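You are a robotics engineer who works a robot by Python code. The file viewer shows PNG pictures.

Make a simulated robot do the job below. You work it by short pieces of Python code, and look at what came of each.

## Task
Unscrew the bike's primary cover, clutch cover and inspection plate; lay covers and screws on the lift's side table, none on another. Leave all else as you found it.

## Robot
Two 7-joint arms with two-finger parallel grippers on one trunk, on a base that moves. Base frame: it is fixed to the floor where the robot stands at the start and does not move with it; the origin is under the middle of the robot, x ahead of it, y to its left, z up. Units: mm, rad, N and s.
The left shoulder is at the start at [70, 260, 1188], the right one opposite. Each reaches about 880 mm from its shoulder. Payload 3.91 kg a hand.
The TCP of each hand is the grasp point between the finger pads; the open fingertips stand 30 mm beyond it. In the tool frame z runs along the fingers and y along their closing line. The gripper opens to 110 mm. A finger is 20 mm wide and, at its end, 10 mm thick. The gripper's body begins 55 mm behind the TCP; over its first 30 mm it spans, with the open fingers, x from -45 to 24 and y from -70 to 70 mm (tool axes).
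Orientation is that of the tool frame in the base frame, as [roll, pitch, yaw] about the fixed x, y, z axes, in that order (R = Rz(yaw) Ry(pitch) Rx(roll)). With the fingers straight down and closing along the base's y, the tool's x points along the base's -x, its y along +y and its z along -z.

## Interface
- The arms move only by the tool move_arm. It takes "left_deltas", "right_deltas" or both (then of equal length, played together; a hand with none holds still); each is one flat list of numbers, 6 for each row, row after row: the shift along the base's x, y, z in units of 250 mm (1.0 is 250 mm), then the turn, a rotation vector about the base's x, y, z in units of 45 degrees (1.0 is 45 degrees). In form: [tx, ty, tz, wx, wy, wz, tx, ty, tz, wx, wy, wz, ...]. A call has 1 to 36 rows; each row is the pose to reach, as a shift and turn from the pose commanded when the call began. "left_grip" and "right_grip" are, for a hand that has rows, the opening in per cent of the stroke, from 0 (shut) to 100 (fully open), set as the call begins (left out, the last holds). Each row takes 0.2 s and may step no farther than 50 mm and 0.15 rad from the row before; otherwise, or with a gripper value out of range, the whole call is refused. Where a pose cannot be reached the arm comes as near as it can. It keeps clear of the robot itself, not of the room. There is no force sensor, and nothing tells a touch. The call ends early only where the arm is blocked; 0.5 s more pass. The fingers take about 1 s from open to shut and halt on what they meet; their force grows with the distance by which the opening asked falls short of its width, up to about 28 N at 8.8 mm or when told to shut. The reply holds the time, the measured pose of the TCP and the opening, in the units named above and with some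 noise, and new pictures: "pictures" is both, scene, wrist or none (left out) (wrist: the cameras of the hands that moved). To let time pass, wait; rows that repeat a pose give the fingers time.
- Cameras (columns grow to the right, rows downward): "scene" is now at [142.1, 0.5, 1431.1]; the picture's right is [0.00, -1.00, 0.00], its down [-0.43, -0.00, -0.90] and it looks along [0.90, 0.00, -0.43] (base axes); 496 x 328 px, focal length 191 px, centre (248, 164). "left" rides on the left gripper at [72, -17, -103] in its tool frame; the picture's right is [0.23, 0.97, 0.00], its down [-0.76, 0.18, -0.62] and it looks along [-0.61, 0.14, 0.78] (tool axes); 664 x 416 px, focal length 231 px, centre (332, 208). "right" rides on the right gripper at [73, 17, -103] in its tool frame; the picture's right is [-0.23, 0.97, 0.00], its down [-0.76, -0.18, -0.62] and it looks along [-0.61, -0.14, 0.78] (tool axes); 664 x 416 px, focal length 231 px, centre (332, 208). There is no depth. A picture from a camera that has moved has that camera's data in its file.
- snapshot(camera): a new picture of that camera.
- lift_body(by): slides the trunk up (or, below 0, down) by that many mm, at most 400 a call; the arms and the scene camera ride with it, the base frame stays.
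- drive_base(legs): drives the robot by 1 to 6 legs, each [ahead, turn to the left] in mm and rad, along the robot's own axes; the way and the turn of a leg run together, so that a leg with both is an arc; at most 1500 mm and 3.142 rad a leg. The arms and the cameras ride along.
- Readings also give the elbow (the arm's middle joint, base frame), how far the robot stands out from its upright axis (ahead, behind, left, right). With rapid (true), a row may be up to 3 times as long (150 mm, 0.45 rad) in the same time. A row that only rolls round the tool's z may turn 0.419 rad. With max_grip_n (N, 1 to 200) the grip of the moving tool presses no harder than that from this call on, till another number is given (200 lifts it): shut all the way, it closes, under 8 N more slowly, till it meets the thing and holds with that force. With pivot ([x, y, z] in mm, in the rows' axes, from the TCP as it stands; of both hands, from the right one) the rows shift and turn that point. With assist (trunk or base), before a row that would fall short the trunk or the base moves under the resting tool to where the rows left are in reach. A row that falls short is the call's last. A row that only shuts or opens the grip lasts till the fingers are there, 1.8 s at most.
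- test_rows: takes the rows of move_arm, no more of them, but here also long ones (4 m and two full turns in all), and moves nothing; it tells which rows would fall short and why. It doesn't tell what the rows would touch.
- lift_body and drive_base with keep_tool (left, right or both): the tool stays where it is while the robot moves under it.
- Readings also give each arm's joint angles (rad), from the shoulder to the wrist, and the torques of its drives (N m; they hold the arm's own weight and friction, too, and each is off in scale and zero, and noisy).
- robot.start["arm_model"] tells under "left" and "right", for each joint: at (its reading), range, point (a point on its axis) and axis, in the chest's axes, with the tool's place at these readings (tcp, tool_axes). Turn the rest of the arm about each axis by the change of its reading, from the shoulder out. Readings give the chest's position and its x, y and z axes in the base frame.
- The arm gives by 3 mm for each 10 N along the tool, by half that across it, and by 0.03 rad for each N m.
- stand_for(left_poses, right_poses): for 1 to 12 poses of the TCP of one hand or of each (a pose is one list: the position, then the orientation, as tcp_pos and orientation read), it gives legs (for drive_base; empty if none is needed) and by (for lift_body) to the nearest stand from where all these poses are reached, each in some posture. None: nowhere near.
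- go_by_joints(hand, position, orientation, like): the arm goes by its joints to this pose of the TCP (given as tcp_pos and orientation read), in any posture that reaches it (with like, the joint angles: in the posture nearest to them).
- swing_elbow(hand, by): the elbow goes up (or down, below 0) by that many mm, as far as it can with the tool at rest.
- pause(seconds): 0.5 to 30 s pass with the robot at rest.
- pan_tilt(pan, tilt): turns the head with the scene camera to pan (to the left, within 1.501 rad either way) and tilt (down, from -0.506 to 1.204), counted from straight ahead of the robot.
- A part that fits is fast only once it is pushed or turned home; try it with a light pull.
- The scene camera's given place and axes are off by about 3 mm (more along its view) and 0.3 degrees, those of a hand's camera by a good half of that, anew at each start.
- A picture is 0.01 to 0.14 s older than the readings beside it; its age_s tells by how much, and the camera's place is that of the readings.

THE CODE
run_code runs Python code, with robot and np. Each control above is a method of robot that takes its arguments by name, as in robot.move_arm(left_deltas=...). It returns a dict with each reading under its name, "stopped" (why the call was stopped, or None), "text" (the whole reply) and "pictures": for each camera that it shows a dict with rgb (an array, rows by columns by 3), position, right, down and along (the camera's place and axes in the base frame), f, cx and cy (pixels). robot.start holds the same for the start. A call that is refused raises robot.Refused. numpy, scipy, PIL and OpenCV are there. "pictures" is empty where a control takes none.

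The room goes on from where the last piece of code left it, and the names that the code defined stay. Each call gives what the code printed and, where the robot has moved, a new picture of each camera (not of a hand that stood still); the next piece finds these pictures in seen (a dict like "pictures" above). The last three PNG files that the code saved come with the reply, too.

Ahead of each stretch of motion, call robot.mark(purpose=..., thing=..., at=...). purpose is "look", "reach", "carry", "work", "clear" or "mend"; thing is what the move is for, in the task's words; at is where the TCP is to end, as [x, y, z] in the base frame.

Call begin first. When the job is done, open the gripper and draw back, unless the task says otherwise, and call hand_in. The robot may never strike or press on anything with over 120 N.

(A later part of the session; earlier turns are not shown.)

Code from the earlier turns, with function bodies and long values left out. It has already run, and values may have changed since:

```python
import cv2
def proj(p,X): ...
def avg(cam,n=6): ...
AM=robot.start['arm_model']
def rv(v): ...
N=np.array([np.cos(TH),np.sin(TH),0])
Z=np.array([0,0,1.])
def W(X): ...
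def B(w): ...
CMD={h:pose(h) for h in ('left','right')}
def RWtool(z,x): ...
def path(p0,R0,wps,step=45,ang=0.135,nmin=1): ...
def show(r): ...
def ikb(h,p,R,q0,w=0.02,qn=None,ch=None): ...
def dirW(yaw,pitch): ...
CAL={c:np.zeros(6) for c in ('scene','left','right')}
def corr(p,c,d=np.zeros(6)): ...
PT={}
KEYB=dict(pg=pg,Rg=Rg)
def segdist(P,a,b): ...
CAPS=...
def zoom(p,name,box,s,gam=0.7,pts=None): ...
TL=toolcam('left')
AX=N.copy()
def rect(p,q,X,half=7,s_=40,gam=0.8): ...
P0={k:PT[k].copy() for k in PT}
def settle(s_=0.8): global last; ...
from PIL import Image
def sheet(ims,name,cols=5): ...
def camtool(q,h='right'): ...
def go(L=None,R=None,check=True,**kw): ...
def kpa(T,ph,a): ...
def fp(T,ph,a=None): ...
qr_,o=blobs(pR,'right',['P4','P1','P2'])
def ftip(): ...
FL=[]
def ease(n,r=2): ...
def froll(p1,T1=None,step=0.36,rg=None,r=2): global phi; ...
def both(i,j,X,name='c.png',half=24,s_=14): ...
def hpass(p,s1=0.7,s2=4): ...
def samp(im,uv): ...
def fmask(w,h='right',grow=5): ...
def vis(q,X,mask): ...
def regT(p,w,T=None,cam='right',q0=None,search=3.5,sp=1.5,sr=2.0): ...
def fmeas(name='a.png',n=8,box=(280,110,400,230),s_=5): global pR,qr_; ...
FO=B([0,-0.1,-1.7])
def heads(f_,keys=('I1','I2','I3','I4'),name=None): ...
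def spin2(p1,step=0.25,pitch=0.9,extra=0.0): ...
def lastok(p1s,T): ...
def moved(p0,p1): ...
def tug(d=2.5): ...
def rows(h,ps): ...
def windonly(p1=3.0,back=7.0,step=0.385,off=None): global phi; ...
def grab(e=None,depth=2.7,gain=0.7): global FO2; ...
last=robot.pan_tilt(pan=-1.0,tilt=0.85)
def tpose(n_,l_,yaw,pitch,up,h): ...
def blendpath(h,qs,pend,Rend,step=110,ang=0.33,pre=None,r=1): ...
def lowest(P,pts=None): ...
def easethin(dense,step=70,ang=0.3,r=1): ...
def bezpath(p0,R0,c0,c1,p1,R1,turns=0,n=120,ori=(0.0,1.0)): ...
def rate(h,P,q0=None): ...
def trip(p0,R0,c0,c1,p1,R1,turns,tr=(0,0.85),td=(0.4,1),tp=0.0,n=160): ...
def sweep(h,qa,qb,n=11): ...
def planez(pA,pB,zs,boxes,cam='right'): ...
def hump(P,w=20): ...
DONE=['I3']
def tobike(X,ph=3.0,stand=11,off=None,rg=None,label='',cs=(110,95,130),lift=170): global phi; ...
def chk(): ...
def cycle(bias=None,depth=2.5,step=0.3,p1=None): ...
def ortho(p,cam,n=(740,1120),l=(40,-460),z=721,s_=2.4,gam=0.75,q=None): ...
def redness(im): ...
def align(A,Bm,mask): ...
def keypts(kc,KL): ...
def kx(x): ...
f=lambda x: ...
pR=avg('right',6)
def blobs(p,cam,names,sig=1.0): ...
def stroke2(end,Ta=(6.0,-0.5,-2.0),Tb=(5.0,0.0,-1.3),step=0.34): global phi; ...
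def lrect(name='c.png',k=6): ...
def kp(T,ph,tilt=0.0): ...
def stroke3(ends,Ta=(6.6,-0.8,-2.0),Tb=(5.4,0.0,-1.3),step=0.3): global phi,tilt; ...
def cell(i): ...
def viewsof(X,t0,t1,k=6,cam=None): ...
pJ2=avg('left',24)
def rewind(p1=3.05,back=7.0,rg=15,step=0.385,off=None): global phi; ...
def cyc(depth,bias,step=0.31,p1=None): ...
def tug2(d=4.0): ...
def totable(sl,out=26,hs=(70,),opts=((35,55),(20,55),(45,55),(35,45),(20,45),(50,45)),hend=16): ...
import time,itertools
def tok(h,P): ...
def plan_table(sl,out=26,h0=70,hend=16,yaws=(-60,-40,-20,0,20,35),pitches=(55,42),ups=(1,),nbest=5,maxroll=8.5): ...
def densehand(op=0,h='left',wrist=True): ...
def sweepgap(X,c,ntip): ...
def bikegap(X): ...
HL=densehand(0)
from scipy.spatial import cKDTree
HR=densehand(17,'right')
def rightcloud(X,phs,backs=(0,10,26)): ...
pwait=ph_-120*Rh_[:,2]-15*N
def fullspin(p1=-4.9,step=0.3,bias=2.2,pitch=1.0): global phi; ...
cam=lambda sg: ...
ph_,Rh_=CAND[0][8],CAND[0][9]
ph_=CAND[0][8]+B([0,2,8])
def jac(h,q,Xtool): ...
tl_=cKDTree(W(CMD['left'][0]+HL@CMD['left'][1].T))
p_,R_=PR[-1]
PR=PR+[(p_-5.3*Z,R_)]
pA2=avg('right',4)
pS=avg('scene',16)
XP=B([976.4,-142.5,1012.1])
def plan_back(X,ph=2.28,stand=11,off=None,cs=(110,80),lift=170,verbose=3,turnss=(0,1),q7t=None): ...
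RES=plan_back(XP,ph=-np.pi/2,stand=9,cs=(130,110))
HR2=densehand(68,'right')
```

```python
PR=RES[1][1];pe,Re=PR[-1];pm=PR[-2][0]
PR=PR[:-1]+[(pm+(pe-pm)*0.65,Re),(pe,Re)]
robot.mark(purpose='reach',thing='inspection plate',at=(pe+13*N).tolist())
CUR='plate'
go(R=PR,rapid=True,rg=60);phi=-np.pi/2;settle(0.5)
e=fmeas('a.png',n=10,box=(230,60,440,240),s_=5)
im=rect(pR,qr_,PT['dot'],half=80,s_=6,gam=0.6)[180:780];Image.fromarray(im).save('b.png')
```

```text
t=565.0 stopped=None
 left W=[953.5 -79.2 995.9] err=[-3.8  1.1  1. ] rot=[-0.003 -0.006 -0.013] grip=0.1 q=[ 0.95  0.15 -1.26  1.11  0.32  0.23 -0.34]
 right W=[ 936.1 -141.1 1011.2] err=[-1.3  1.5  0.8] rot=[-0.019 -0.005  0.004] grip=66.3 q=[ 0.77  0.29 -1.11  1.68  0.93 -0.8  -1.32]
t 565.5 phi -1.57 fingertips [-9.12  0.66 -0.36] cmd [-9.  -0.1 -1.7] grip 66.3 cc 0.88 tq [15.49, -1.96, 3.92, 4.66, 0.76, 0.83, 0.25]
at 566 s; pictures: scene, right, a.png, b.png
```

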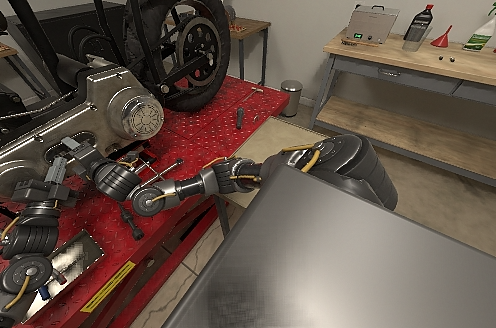

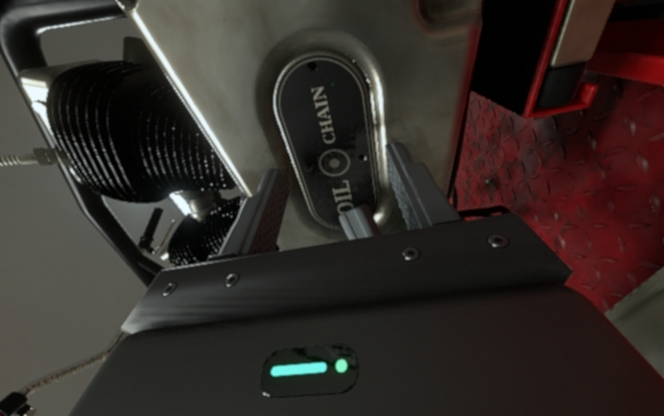

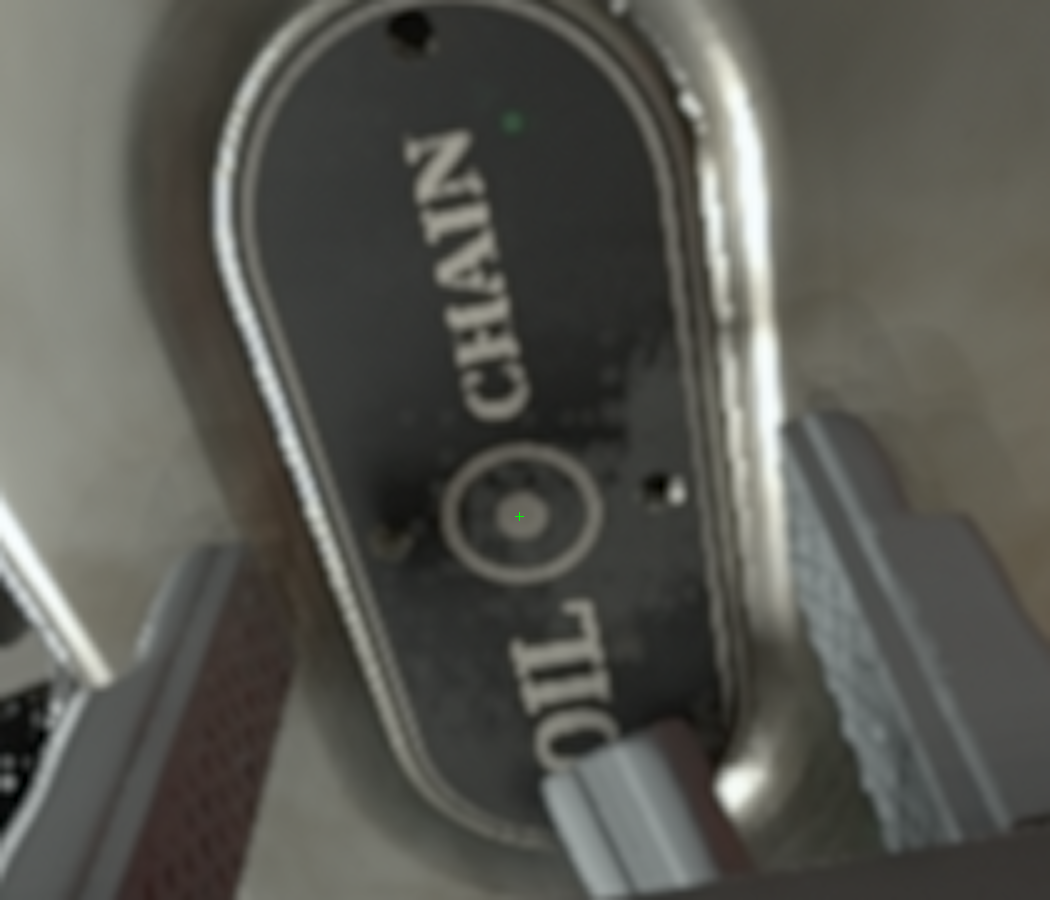

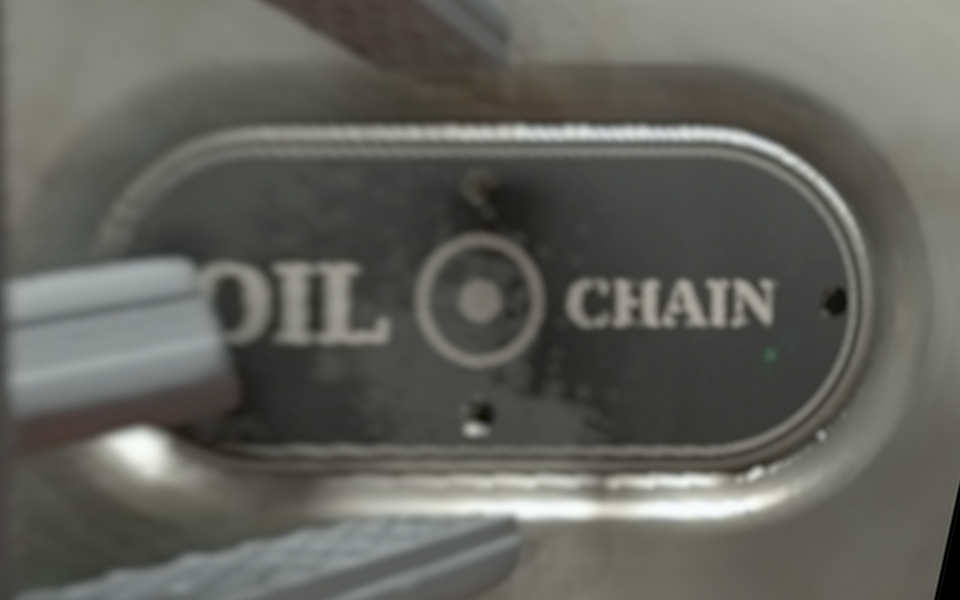

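```python
w_=W(e);T=ftip()+B([4.8-w_[0],-w_[1]+0.5,-w_[2]])
go(R=[fp(T-d*AX,phi) for d in (8,3,0,0)],quiet=True,rg=57)
e=fmeas(None,n=6);chk()
go(R=[CMD['right']],rg=0,quiet=True)
e=fmeas('a.png',n=10,box=(230,60,440,240),s_=5);chk();show(last)
```

```text
t 566.5 phi -1.57 fingertips [-0.05 -0.07 -0.47] cmd [ 4.9 -0.3 -1.3] grip 62.0 cc 0.89 tq [17.48, -1.66, 5.13, 3.37, 0.61, 0.98, 0.24]
phi -1.57 grip 62.0 err [-5.3  2.   0.2] tq [17.48, -1.66, 5.13, 3.37, 0.61, 0.98, 0.24]
t 567.7 phi -1.57 fingertips [ 2.45  0.54 -0.35] cmd [ 4.9 -0.3 -1.3] grip 0.0 cc 0.97 tq [16.81, -1.62, 4.51, 4.05, 0.56, 0.98, 0.26]
phi -1.57 grip 0.0 err [-1.8  1.4 -0.1] tq [16.81, -1.62, 4.51, 4.05, 0.56, 0.98, 0.26]
t=567.7 stopped=None
 left W=[953.2 -79.3 995.6] err=[-4.1  0.9  0.7] rot=[-0.002 -0.008 -0.011] grip=0.1 q=[ 0.95  0.15 -1.26  1.11  0.32  0.23 -0.34]
 right W=[ 949.5 -141.3 1010.7] err=[-1.8  1.4 -0.1] rot=[-0.015 -0.002  0.001] grip=0.0 q=[ 0.78  0.28 -1.1   1.63  0.88 -0.79 -1.27]
at 568 s; pictures: scene, right, a.png
```

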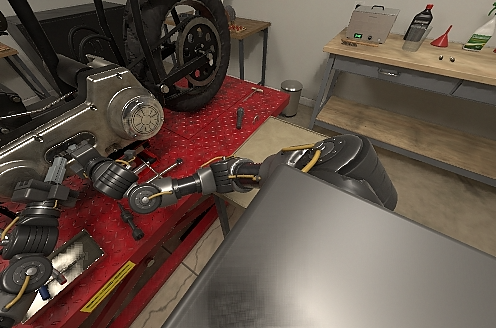

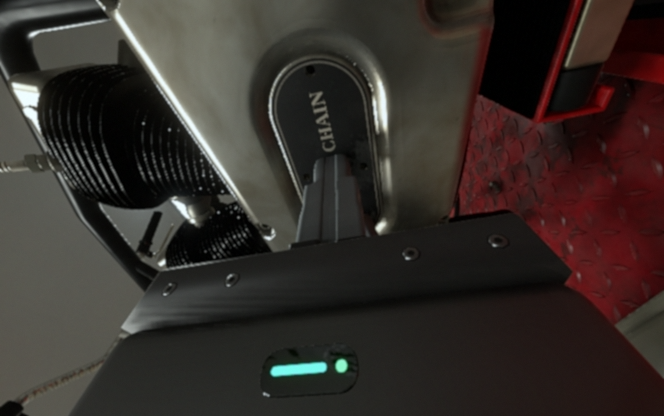

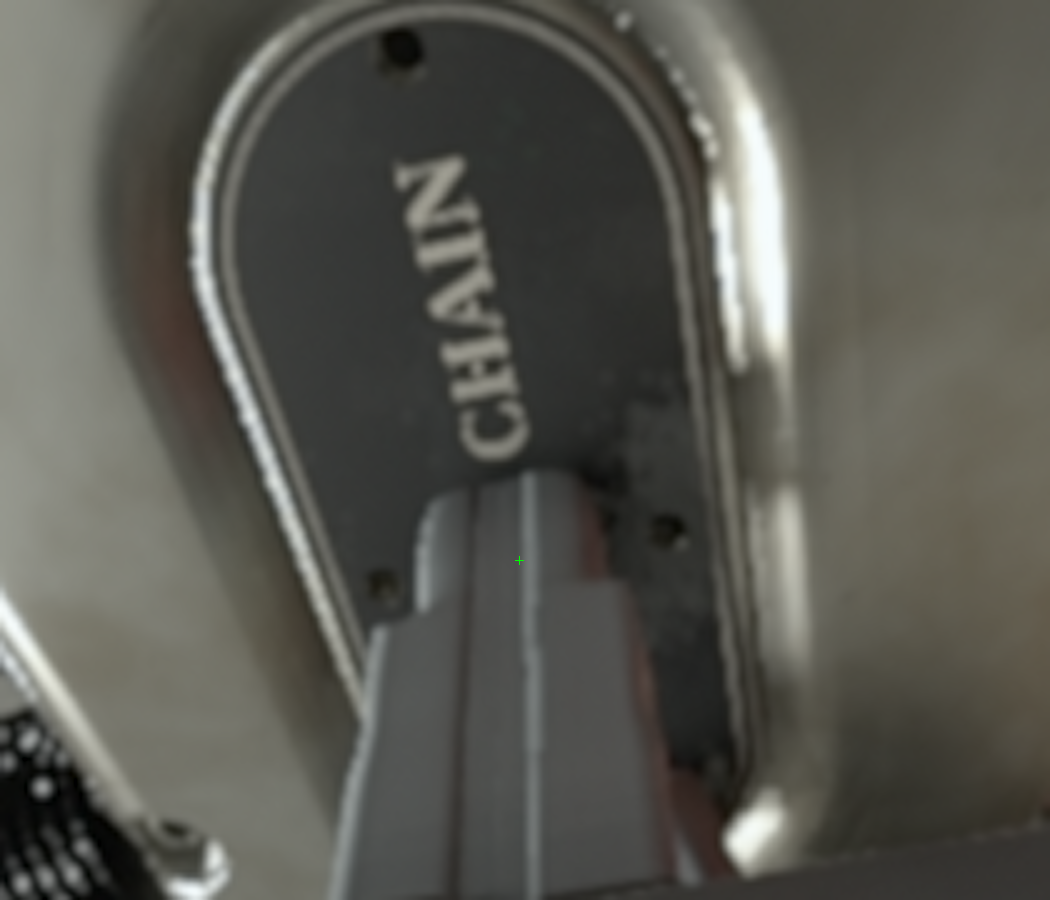

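```python
for f_ in FL:
    if f_['t'] in (222.1,222.6,241.3,426.8,435.9,500.6,566.5,567.7):
        try:
            q_,cc=regT(f_['p'],f_.get('w',20) or 20);pt,Rt=camtool(q_);x=pt+Rt@np.array([-0.8,-0.8,30]);w=f_.get('w',20)
            cs=[W(x+Rt@[a,b*(w/2+10),0]-PT['dot']) for a in (-10,10) for b in (-1,1)]
            print(f_['t'],'cc %.2f'%cc,W(x-PT['dot']).round(1),'corner z',np.round([c[2] for c in cs],1),'n',np.round([c[0] for c in cs],1))
        except Exception as ex: print(f_['t'],ex)
pL=avg('left',20);zoom(pL,'a.png',(240,110,400,200),9,gam=0.5)
zoom(pJ2,'b.png',(360,180,470,270),12,gam=0.6)
```

```text
222.1 cc 1.00 [ -1.1   0.1 -19.6] corner z [-28.8 -30.5  -8.8 -10.5] n [-1.2 -1.2 -1.1 -1.1]
222.6 cc 0.99 [ -1.1  -0.2 -19.7] corner z [-29.1 -30.3  -9.1 -10.3] n [-1.2 -1.2 -1.1 -1.1]
241.3 cc 0.98 [ -1.1  -0.9 -17.9] corner z [-30.  -25.6 -10.1  -5.7] n [-1.2 -1.1 -1.1 -1.1]
426.8 cc 0.96 [ -3.2  -0.2 -18.3] corner z [-30.8 -25.3 -11.3  -5.7] n [-3.3 -3.3 -3.2 -3.2]
435.9 cc 0.95 [ -4.    0.5 -18.4] corner z [-38.3 -11.2 -25.5   1.6] n [-4.  -4.  -3.9 -3.9]
500.6 cc 0.98 [-3.9  0.  19.6] corner z [-0.5 27.  12.3 39.7] n [-3.9 -3.9 -3.9 -3.9]
566.5 cc 0.89 [-3.7 -2.1 -0.5] corner z [ 40.4 -41.6  40.6 -41.4] n [-3.7 -3.7 -3.6 -3.6]
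567.7 cc 0.63 [-1.5 -1.6 -0.4] corner z [  9.5 -10.5   9.7 -10.3] n [-1.6 -1.5 -1.5 -1.5]
at 568 s; pictures: a.png, b.png
```

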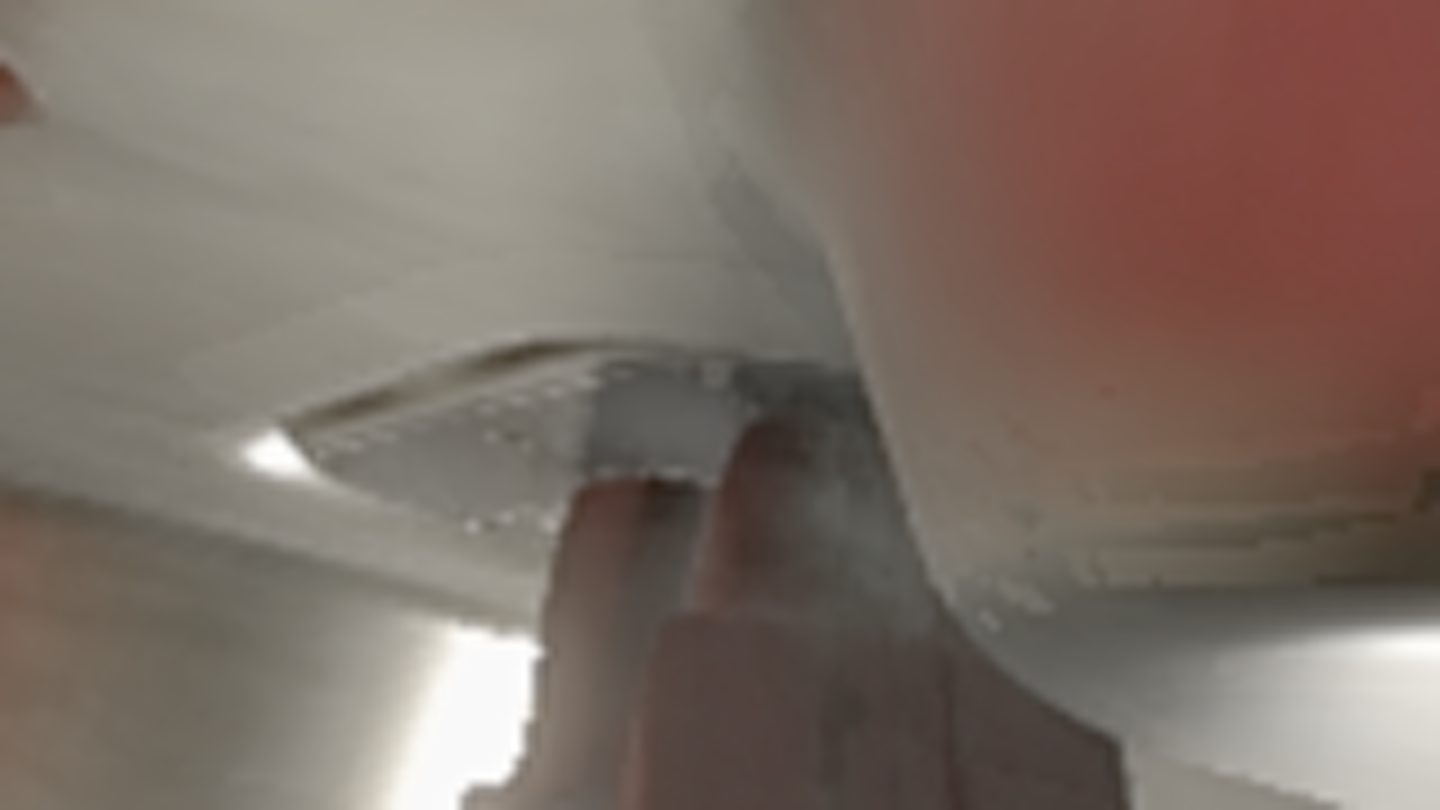

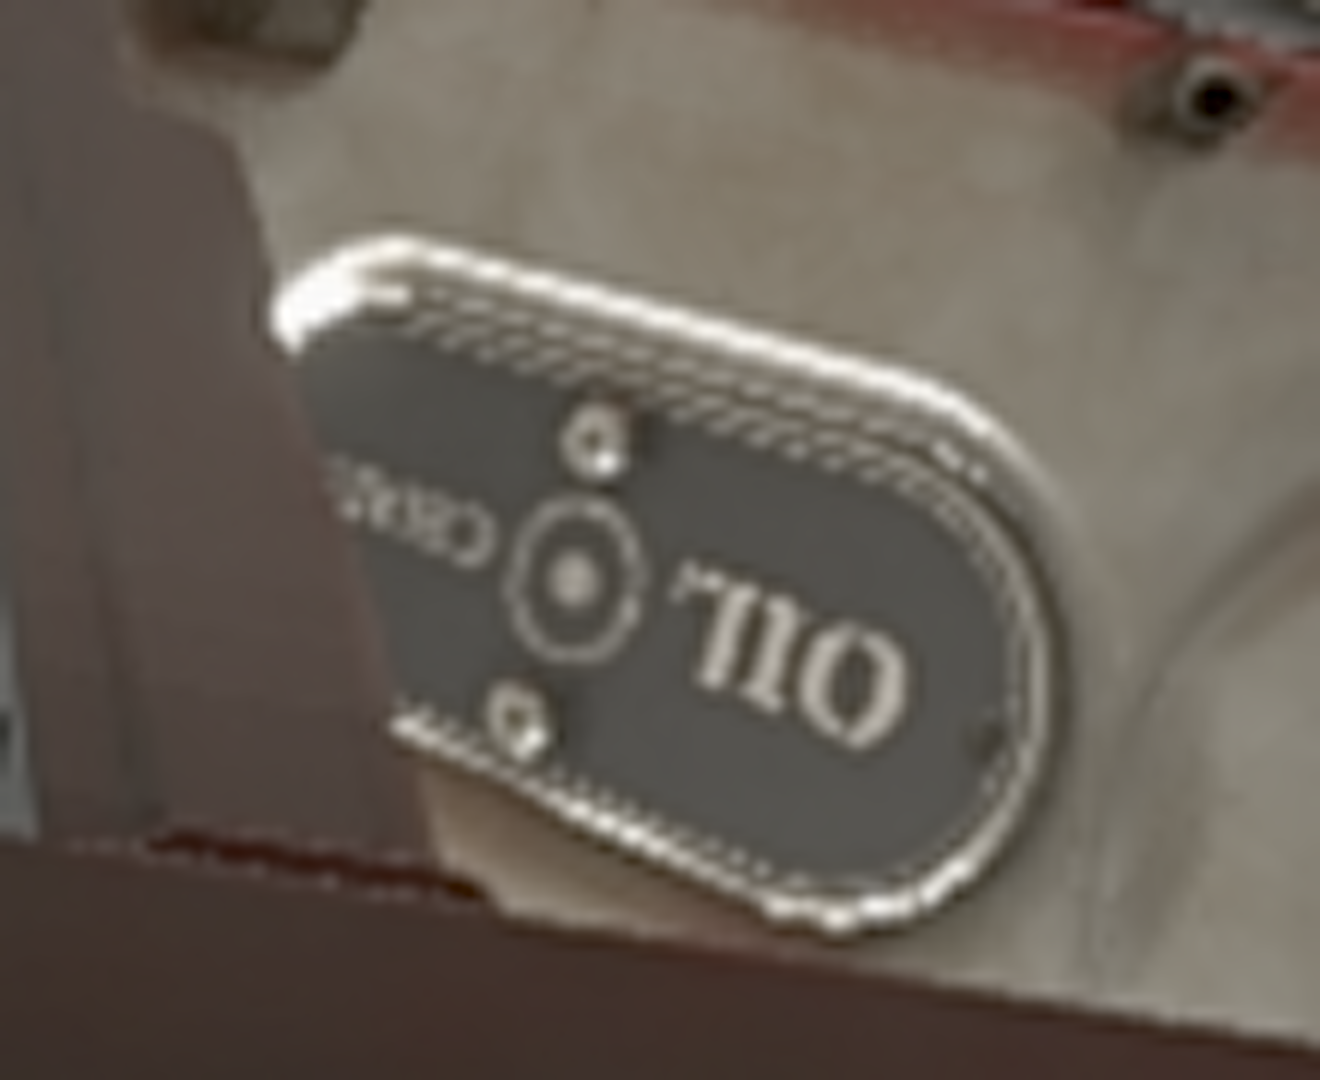

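```python
robot.mark(purpose='work',thing='inspection plate: slide it out of its dish',at=(CMD['right'][0]-10*Z).tolist())
pB0=avg('right',10)
T0=ftip()
go(L=[(ph_+1*N,Rh_),(ph_-2.5*N,Rh_)],R=[fp(T0+0.5*N,phi)]*2,quiet=True)
go(R=[fp(T0+0.5*N-d*Z,phi) for d in (2,4,6,8,10)],quiet=True);settle(0.5)
e=fmeas('a.png',n=10,box=(230,30,440,240),s_=4);chk()
zoom(pB0,'b.png',(230,30,440,240),4)
```

```text
t 571.1 phi -1.57 fingertips [ 2.5   1.11 -7.24] cmd [  5.4  -0.3 -11.3] grip 0.0 cc 0.97 tq [13.06, -0.07, 3.38, 1.03, 0.0, -0.37, 0.28]
phi -1.57 grip 0.0 err [-2.5  0.9  2.2] tq [13.06, -0.07, 3.38, 1.03, 0.0, -0.37, 0.28]
at 571 s; pictures: scene, right, a.png, b.png
```

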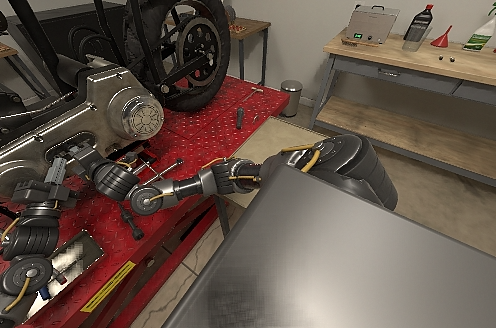

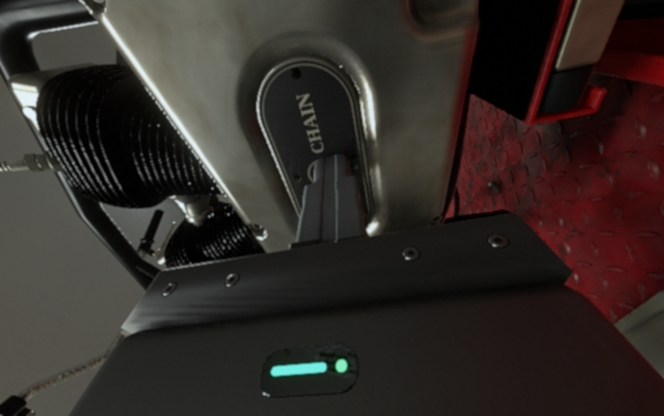

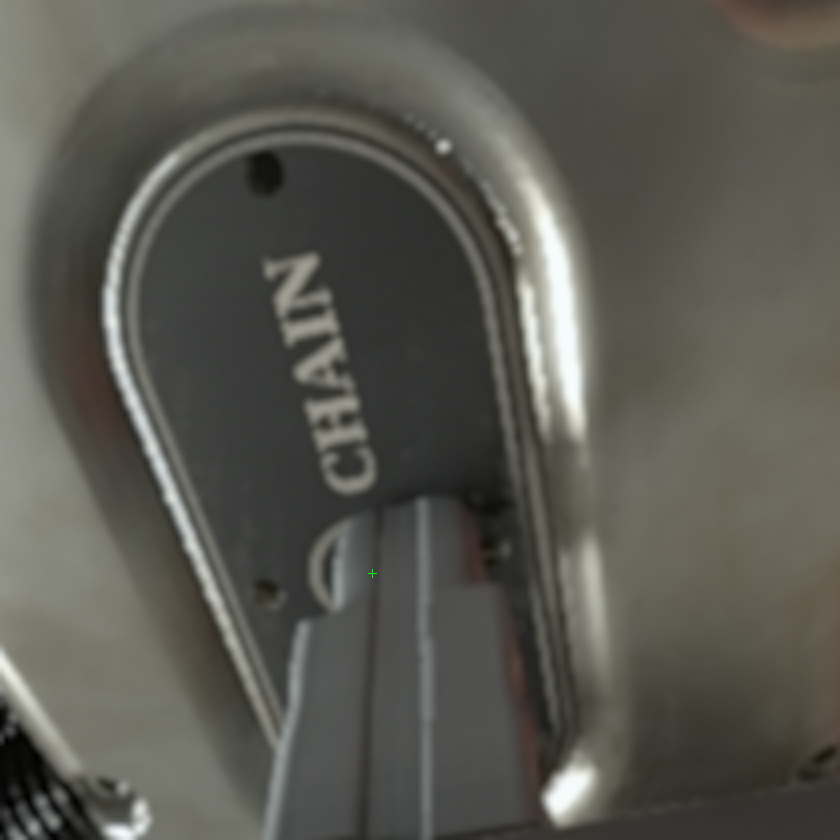

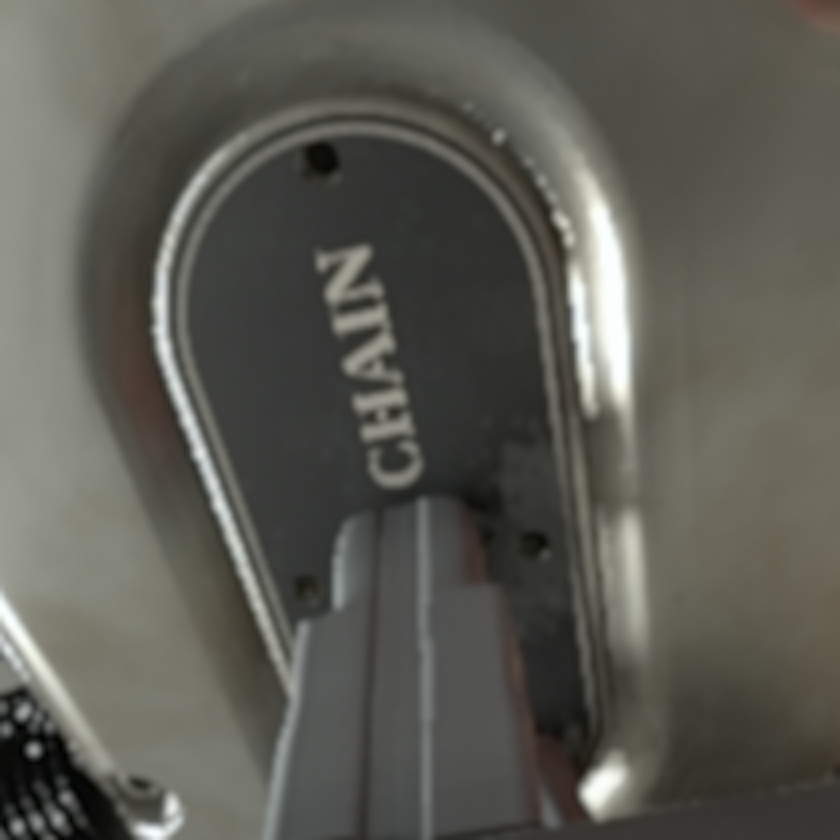

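```python
sel=[f_ for f_ in FL if f_['t'] in (230.9,236.1,565.5,567.7,571.1)]
ims=[]
for f_ in sel:
    q_,cc=regT(f_['p'],f_.get('w',20));X=PT['dot']+B([0,-45,0])
    im=rect(f_['p'],f_['q'] if f_['t']>560 else q_,X,half=48,s_=6,gam=0.6).copy()
    for d in (-39,-29,29,39): cv2.line(im,(0,288+6*d),(60,288+6*d),(0,255,0),1)
    for d in (20,30): cv2.line(im,(288+6*d,278),(288+6*d,298),(0,255,0),1)
    cv2.putText(im,'%.0f %s'%(f_['t'],W(q_['position']-PT['dot']).round(0)),(5,20),0,0.6,(0,255,0),2);ims.append(im)
sheet(ims,'a.png',3)
print(robot.start.keys()); print(robot.start['text'][:1500])
```

```text
dict_keys(['stopped', 'text', 'time', 'left_tcp_pos', 'left_orientation', 'left_gripper_width', 'left_joint angles', 'left_joint torques', 'left_elbow', 'right_tcp_pos', 'right_orientation', 'right_gripper_width', 'right_joint angles', 'right_joint torques', 'right_elbow', 'trunk travel left (down, up)', 'robot x, y, heading', 'stands out', 'chest position', 'chest axes', 'head pan, tilt', 'pictures', 'arm_model'])
time: 0.0
left_tcp_pos: [355.0, 156.1, 1236.4]
left_orientation: [-3.141, 0.0, 3.141]
left_gripper_width: 110.1
left_joint angles: [2.478, 0.452, -1.569, 2.11, -1.459, 0.904, -2.998]
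left_joint torques: [12.51, -1.1, 5.66, -5.73, -0.07, 0.05, 0.01]
left_elbow: [286.2, 400.2, 1465.2]
right_tcp_pos: [365.9, -124.9, 1255.5]
right_orientation: [3.14, 0.0, -3.142]
right_gripper_width: 109.9
right_joint angles: [2.655, 0.347, -1.827, 2.005, -1.216, 0.97, -3.007]
right_joint torques: [9.34, -0.78, 2.29, -5.61, 0.07, 0.04, 0.26]
right_elbow: [248.4, -361.8, 1507.8]
trunk travel left (down, up): [-698.0, 242.0]
robot x, y, heading: [-2.7, -0.9, -0.002]
stands out: [413.0, 284.0, 457.0, 427.0]
chest position: [-0.5, -0.1, 1188.4]
chest axes: [[1.0, 0.0, -0.0001], [0.0, 1.0, 0.0], [0.0001, 0.0, 1.0]]
head pan, tilt: [0.005, 0.449]
at 571 s; pictures: a.png
```

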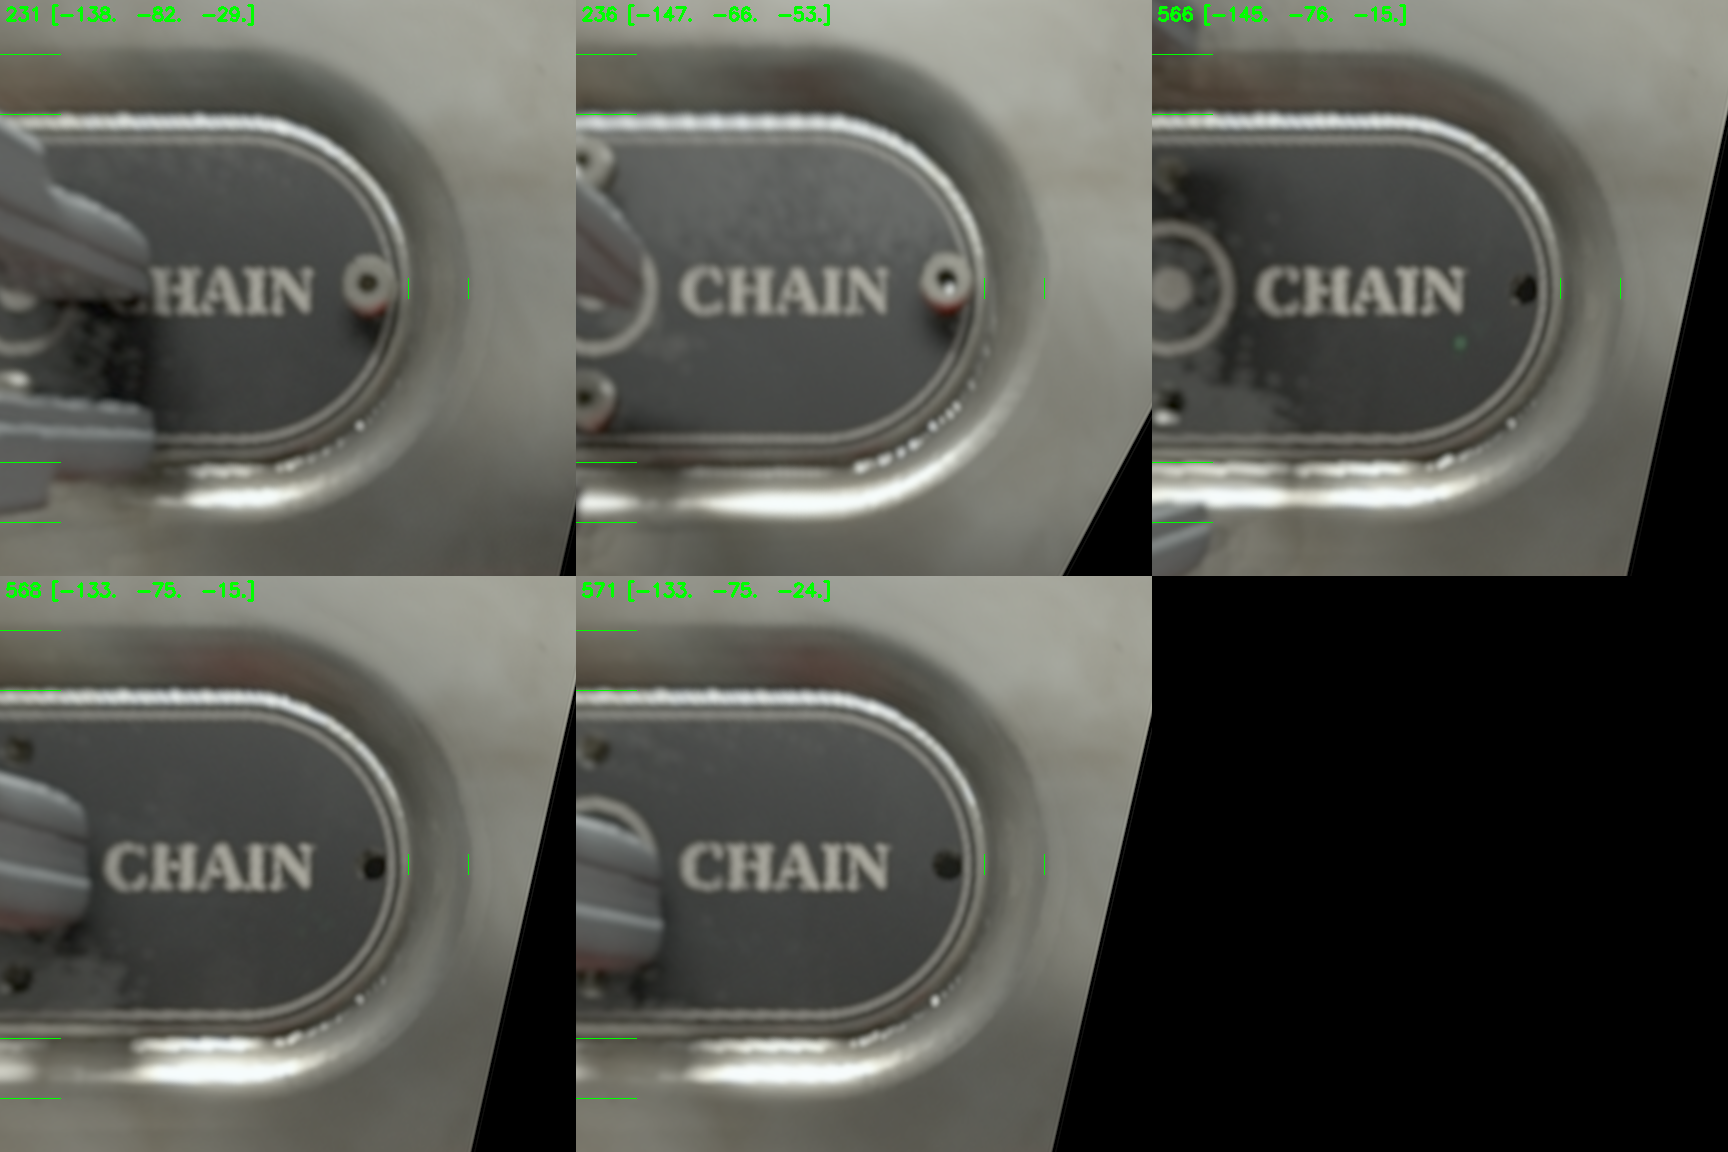

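```python
def relshift(p0,p1,q0):
    """shift of the plate and of the cover between two near-identical views, in mm on the plate's plane"""
    a=rect(p0,q0,PT['dot']+B([0,-40,0]),110,3,1.0).astype(np.float32).mean(2);b=rect(p1,q0,PT['dot']+B([0,-40,0]),110,3,1.0).astype(np.float32).mean(2)
    hp_=lambda x:cv2.GaussianBlur(x,(0,0),1.5)-cv2.GaussianBlur(x,(0,0),8)
    a,b=hp_(a),hp_(b);yy,xx=np.mgrid[:660,:660];l=(xx-330)/3+40;z=(330-yy)/3
    r_=np.hypot(np.maximum(l-36,0),z);out=[]
    for m in ((r_<27)&(l>18),(r_>31)&(r_<43)&(l>18)):
        Wm=np.eye(2,3,dtype=np.float32);cc,Wm=cv2.findTransformECC(a,b,Wm,cv2.MOTION_TRANSLATION,(3,60,1e-6),m.astype(np.uint8),1);out.append(-Wm[:,2]/3)
    return np.round(out[0],2),np.round(out[0]-out[1],2)
pz=avg('right',12);qz=FL[-1]['q'];T0=ftip()
for d in ([0,0,7.5],[0,3.5,4],[0,-3.5,4]):
    go(R=[fp(T0+B(d),phi)]*2,quiet=True);p1=avg('right',12);print(d,relshift(pz,p1,qz),last['right_joint torques'])
```

```text
[0, 0, 7.5] (array([0.  , 0.12], dtype=float32), array([ 0.09, -0.01], dtype=float32)) [20.2, -0.82, 6.89, 4.18, 1.44, 1.63, 0.21]
[0, 3.5, 4] (array([-0.05,  0.14], dtype=float32), array([ 0.  , -0.03], dtype=float32)) [18.15, -3.98, 3.98, 3.92, -0.19, 1.32, 0.25]
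[0, -3.5, 4] (array([0.03, 0.13], dtype=float32), array([0.09, 0.03], dtype=float32)) [16.73, 2.24, 6.63, 1.87, 2.16, 0.56, 0.26]
at 573 s; pictures: scene
```

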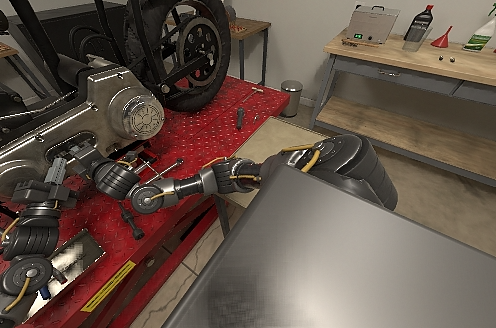

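```python
CAPS[4]=((958,80,1052),(1040,80,1052),20)
def bikegap(X):
    g=[976-X[:,0]+np.maximum(X[:,2]-1120,0)*0.5]
    g.append(np.hypot(np.maximum(np.hypot(X[:,1]-0,X[:,2]-1004)-45,0),np.maximum(957-X[:,0],0)))
    g.append(np.hypot(np.maximum(np.hypot(X[:,1]+349,X[:,2]-1010)-90,0),np.maximum(915-X[:,0],0)))
    g+=[segdist(X,a,b)-rr for a,b,rr in CAPS]
    return np.min(g,0)
def realhand(op,h):
    sg=-1 if h=='left' else 1
    P=[[x,y,z] for x in (-24,0,24) for y in np.linspace(-60,60,9) for z in (-55,-70,-85,-100,-112)]
    P+=[[-45,y,z] for y in (-22,0,22) for z in (-57,-75,-95)]
    P+=[[x,s_*(op/2+d),z] for x in (-10,0,10) for s_ in (-1,1) for d,z in ((0,30),(10,30),(11,15),(14,8),(17,-5),(18,-20),(20,-35),(20,-50))]
    P+=[[74+a,sg*17+b,-106+c_] for a in (-40,-25,-14,0,14) for b in (-15,0,15) for c_ in (-16,0,14)]
    P+=[[r_*np.cos(a),r_*np.sin(a),z] for a in np.arange(0,6.28,0.52) for z,r_ in ((-125,36),(-150,42),(-180,48),(-210,48),(-240,48))]
    return np.array(P,float)
HOLE=B([979.0,-81.5,1012.2]);print(W(P0['I3']))
kc,KL=KEYB['kc'],KEYB['KL']
KP=np.vstack([kc+np.outer(np.linspace(0,90,7),KL[:,2]),kc+np.outer([-44,-22,22,44],KL[:,0])])
def leftkey(T,a,ro):
    Kw=RWtool(a,[0,0,1.0])@rv(Z*ro);R=Kw@KL.T;return T-R@(kc+121*KL[:,2]),R
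pc_,Rc_=fp(B([975.5,-138,1012]),-np.pi/2,dirW(10,0));trR=cKDTree(W(pc_+realhand(62,'right')@Rc_.T))
HLr=realhand(16,'left');lo,hi=np.array(AM['left']['range']).T
for ro in range(0,360,15):
    o=[]
    for yaw in (-5,-22):
        p,R=leftkey(HOLE,dirW(yaw,0),np.radians(ro));X=W(p+HLr@R.T);K_=W(p+KP@R.T)
        S=[ikb('left',p,R,[1.2,0.4,-1.4,1.6,-0.6,0,q7],w=0.01) for q7 in (1.5,-1)];S=[s_ for s_ in S if s_[1]<1 and s_[2]<0.01]
        o.append((round(bikegap(X).min()),round(trR.query(np.vstack([X,K_]))[0].min()),S[0][0].round(2).tolist() if S else None))
    if o[0][2]: print(ro,W(R[:,2]).round(2),o)
```

```text
[ 976.101  -81.553 1012.373]
75 [-0.05 -0.48  0.88] [(2, 7, [0.78, -0.14, -0.68, 0.51, -0.09, 1.58, 1.14]), (3, 19, None)]
90 [-0.13 -0.67  0.73] [(-5, 6, [0.76, 0.07, -0.84, 0.85, -0.09, 1.27, 1.15]), (4, 15, None)]
105 [-0.19 -0.83  0.53] [(35, 7, [0.83, 0.24, -0.99, 1.07, -0.1, 1.03, 1.18]), (6, 20, [1.05, 0.09, -1.14, 0.49, -0.13, 1.61, 1.34])]
120 [-0.23 -0.93  0.3 ] [(41, 10, [0.96, 0.36, -1.13, 1.23, -0.17, 0.82, 1.19]), (-4, 20, [1.16, 0.23, -1.33, 0.71, -0.2, 1.42, 1.27])]
135 [-0.25 -0.97  0.04] [(26, 11, [1.12, 0.44, -1.24, 1.34, -0.31, 0.64, 1.21]), (-8, 29, [1.31, 0.3, -1.5, 0.86, -0.28, 1.26, 1.22])]
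150 [-0.24 -0.95 -0.22] [(28, 12, [1.3, 0.45, -1.33, 1.4, -0.49, 0.5, 1.23]), (-14, 40, [1.48, 0.33, -1.65, 0.97, -0.41, 1.12, 1.16])]
165 [-0.2  -0.86 -0.46] [(35, 17, [1.47, 0.4, -1.41, 1.4, -0.69, 0.39, 1.27]), (-4, 44, [1.63, 0.3, -1.75, 1.05, -0.57, 0.98, 1.1])]
180 [-0.15 -0.73 -0.67] [(55, 18, [1.63, 0.3, -1.49, 1.35, -0.88, 0.34, 1.3]), (28, 44, [1.76, 0.23, -1.83, 1.08, -0.74, 0.85, 1.05])]
195 [-0.07 -0.54 -0.84] [(67, 10, [1.77, 0.14, -1.6, 1.24, -1.05, 0.34, 1.31]), (41, 43, [1.87, 0.12, -1.89, 1.08, -0.91, 0.74, 1.02])]
210 [ 0.01 -0.32 -0.95] [(70, 4, [1.89, -0.07, -1.76, 1.06, -1.19, 0.41, 1.28]), (52, 35, [1.95, -0.03, -1.97, 1.05, -1.05, 0.66, 1.0])]
225 [ 0.11 -0.09 -0.99] [(73, 4, [2.02, -0.34, -2.15, 0.86, -1.16, 0.69, 1.31]), (62, 29, [2.02, -0.2, -2.09, 0.98, -1.16, 0.63, 1.0])]
at 573 s; pictures: none, as the robot has not moved
```

```python
p0,R0=CMD['left'];pk,Rk=KEYB['cmd'];p1=pk-45*Rk[:,2]+B([0,8,8])
D0=[(p0+(pwait-p0)*t,R0) for t in np.linspace(0,1,30)]
D,roll=trip(pwait,R0,pwait+B([-70,70,-15]),p1+B([-60,30,90]),p1,Rk,0,tr=(0,0.9),td=(0,0.9))
PL=easethin(D0+D[1:],step=42,ang=0.2)
g=[round(bikegap(W(p+realhand(33,'left')[lambda_]@R.T)).min()) for p,R in PL for lambda_ in [slice(None)]];print(g,rate('left',PL))
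PR=[fp(ftip()+B([-1.0,3.5,0]),phi)]*len(PL)
assert min(g[3:])>20
robot.mark(purpose='reach',thing='3 mm key, to hook the inspection plate out',at=pk.tolist())
go(L=PL[:3],R=PR[:3],rapid=True,quiet=True) if False else None
go(L=PL,R=PR,rapid=True,lg=30,quiet=True)
pL=avg('left',6);ql=corr(pL,CAL['left']);zoom(pL,'b.png',(150,0,664,300),2.2,pts=[proj(ql,pk+Rk@x) for x in keypts(kc,KL)])
```

```text
[12, 21, 35, 50, 75, 86, 84, 78, 77, 75, 77, 66, 52, 45, 40] {'n': 15, 'err': np.float64(0.0), 'marg': np.float64(0.42), 'travel': np.float64(3.4), 'maxstep': np.float64(0.28), 'q': array([ 1.2 ,  0.68, -1.68,  1.8 , -0.63, -0.82, -0.93])}
at 577 s; pictures: scene, left, b.png
```

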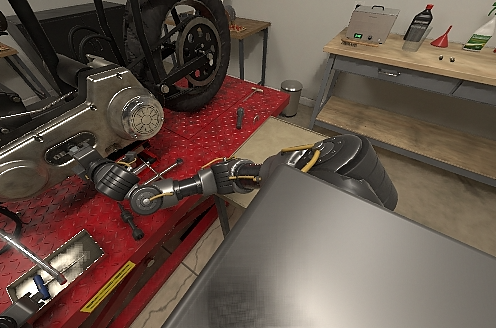

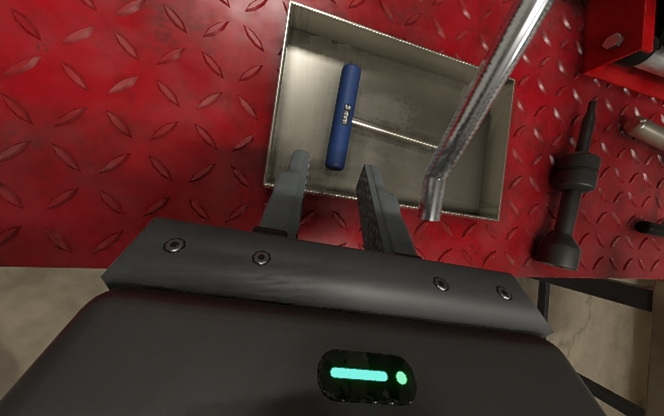

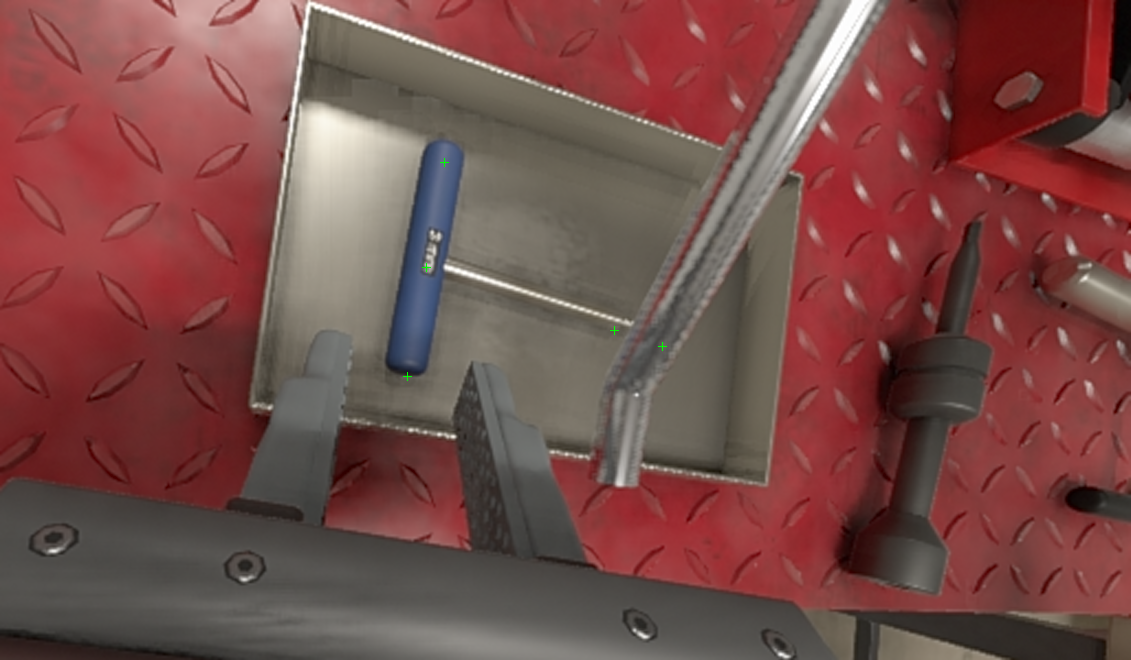

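```python
pk2=pk+B([9,1,0])
go(L=[(pk2-28*Rk[:,2]+B([0,3,3]),Rk),(pk2-10*Rk[:,2],Rk),(pk2,Rk)],quiet=True)
go(L=[CMD['left']],lg=0,quiet=True);print(last['left_gripper_width']);assert 13<last['left_gripper_width']<18
kc=KEYB['kc']-Rk.T@B([5.5,0,0]);KP=np.vstack([kc+np.outer(np.linspace(0,121,9),KL[:,2]),kc+np.outer([-44,-22,22,44],KL[:,0])])
AK=dirW(-8,0);RO_=np.radians(178)
pe,Re=leftkey(HOLE-14*AK,AK,RO_);pa=pk2+B([0,95,45])
PL=path(pk2,Rk,[(pk2+B([0,3,20]),Rk),(pk2+B([0,12,38]),Rk),(pa,Rk)],step=32)
for turns in (0,-1,1):
    D,roll=trip(pa,Rk,pa+B([-60,40,130]),pe+B([-150,60,0]),pe,Re,turns,tr=(0.1,0.9),td=(0.1,0.9))
    if -4<roll<0: break
PL+=easethin(D,step=42,ang=0.22);print(roll,len(PL),rate('left',PL))
allp=np.vstack([HLr,KP]);trN=cKDTree(W(CMD['right'][0]+realhand(0,'right')@CMD['right'][1].T))
print([round(bikegap(W(p+allp@R.T)).min()) for p,R in PL]);print([round(trN.query(W(p+allp@R.T))[0].min()) for p,R in PL]);print(tok('left',PL))
pL=avg('left',12);zoom(pL,'a.png',(300,55,500,225),6,gam=0.6,pts=[proj(TL,x) for x in keypts(kc,KL)])
```

```text
15.1
-1.986450708603909 19 {'n': 19, 'err': np.float64(0.0), 'marg': np.float64(0.45), 'travel': np.float64(3.7), 'maxstep': np.float64(0.31), 'q': array([ 1.51,  0.33, -1.31,  1.37, -1.02,  0.3 ,  1.18])}
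[24, 34, 34, 34, 34, 35, 28, 45, 74, 101, 101, 90, 86, 82, 71, 57, 38, 25, 10]
[257, 257, 275, 295, 316, 309, 287, 254, 223, 197, 175, 155, 134, 111, 88, 66, 53, 38, 32]
True
at 579 s; pictures: scene, left, a.png
```

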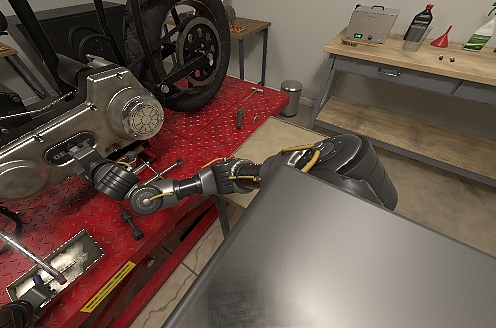

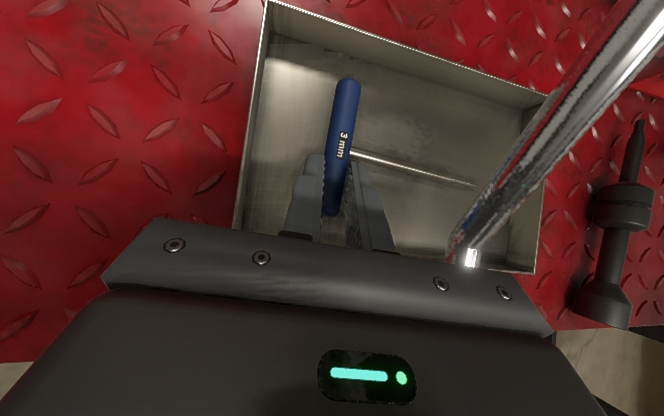

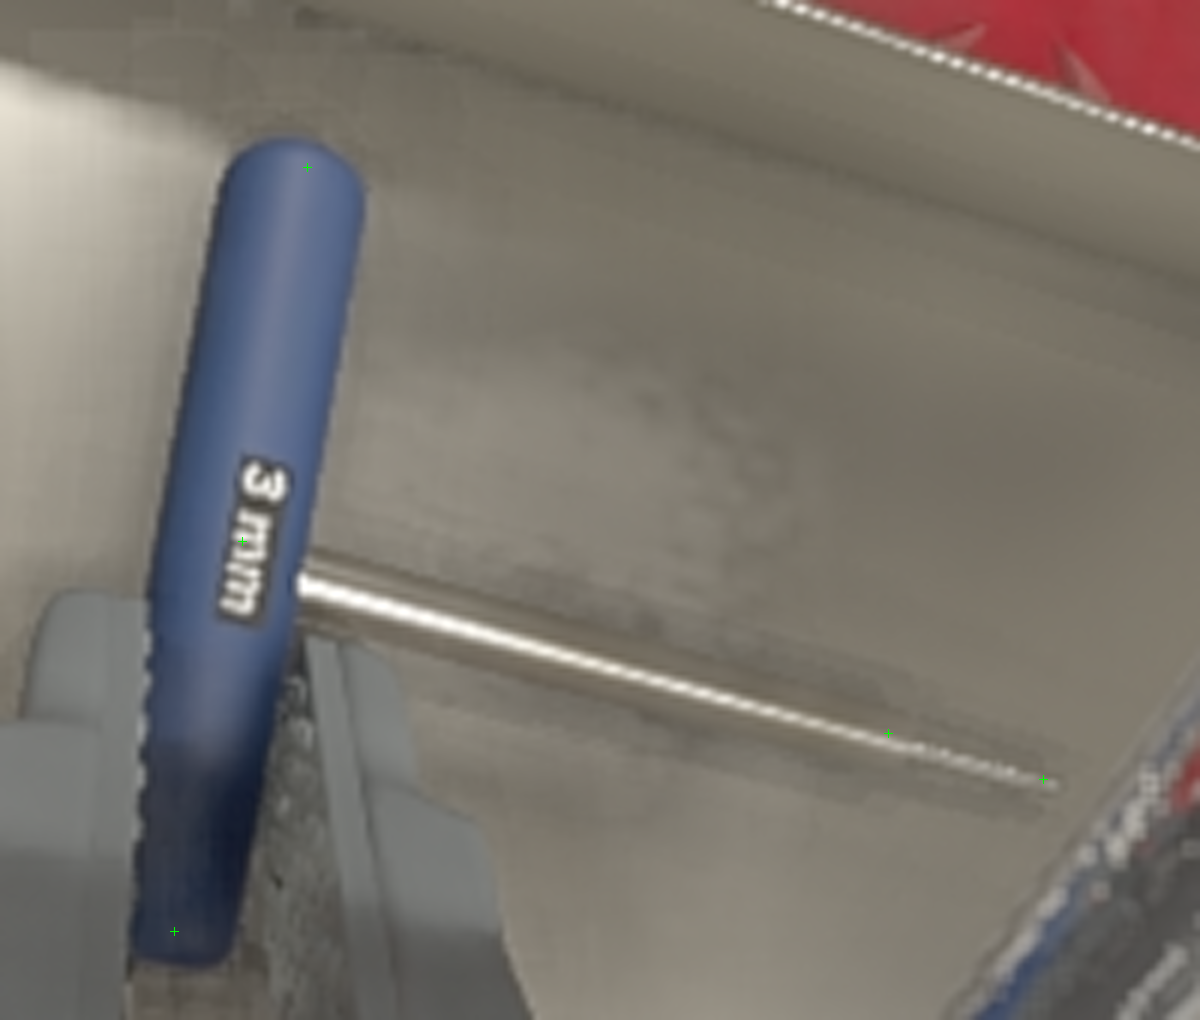

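```python
robot.mark(purpose='carry',thing='3 mm key, to the plate\'s front hole',at=pe.tolist())
T0=ftip();Tb=B([972.5,-140,1010.9]);AR=dirW(10,0)
PR=[fp(T0,phi)]*(len(PL)-4)+[fp(T0-3*N,phi),fp(T0-6.5*N,phi),fp(Tb-N,phi,dirW(5,0)),fp(Tb-N,phi,AR)]
go(L=PL,R=PR,rapid=True,quiet=True)
go(R=[fp(Tb-N,phi,AR),fp(Tb,phi,AR),fp(Tb,phi,AR),fp(Tb,phi,AR)],rg=57);settle(0.5)
e=fmeas('a.png',n=12,box=(270,150,420,260),s_=8)
pL=avg('left',12);ql=corr(pL,CAL['left']);u=proj(ql,HOLE);print(u)
zoom(pL,'b.png',(int(u[0])-70,int(u[1])-60,int(u[0])+50,int(u[1])+40),9,pts=[u,proj(ql,PT['dot']),proj(TL,kc+121*KL[:,2])])
```

```text
t=586.1 stopped=None
 left W=[ 840.2  -31.5 1050.5] err=[-2.3  2.8  2.2] rot=[-0.023 -0.021  0.072] grip=15.3 q=[ 1.47  0.36 -1.26  1.46 -1.    0.2   1.23]
 right W=[ 941.6 -138.  1010.6] err=[-0.9  1.7 -0.3] rot=[-0.018 -0.001  0.005] grip=63.0 q=[ 0.78  0.28 -1.12  1.64  0.92 -0.79 -1.3 ]
t 586.6 phi -1.57 fingertips [-4.18  2.98 -0.8 ] cmd [-3.9  2.5 -1.2] grip 63.0 cc 0.95 tq [15.49, -1.99, 3.89, 4.59, 0.79, 0.81, 0.25]
[469.88  184.999]
at 587 s; pictures: scene, right, left, a.png, b.png
```

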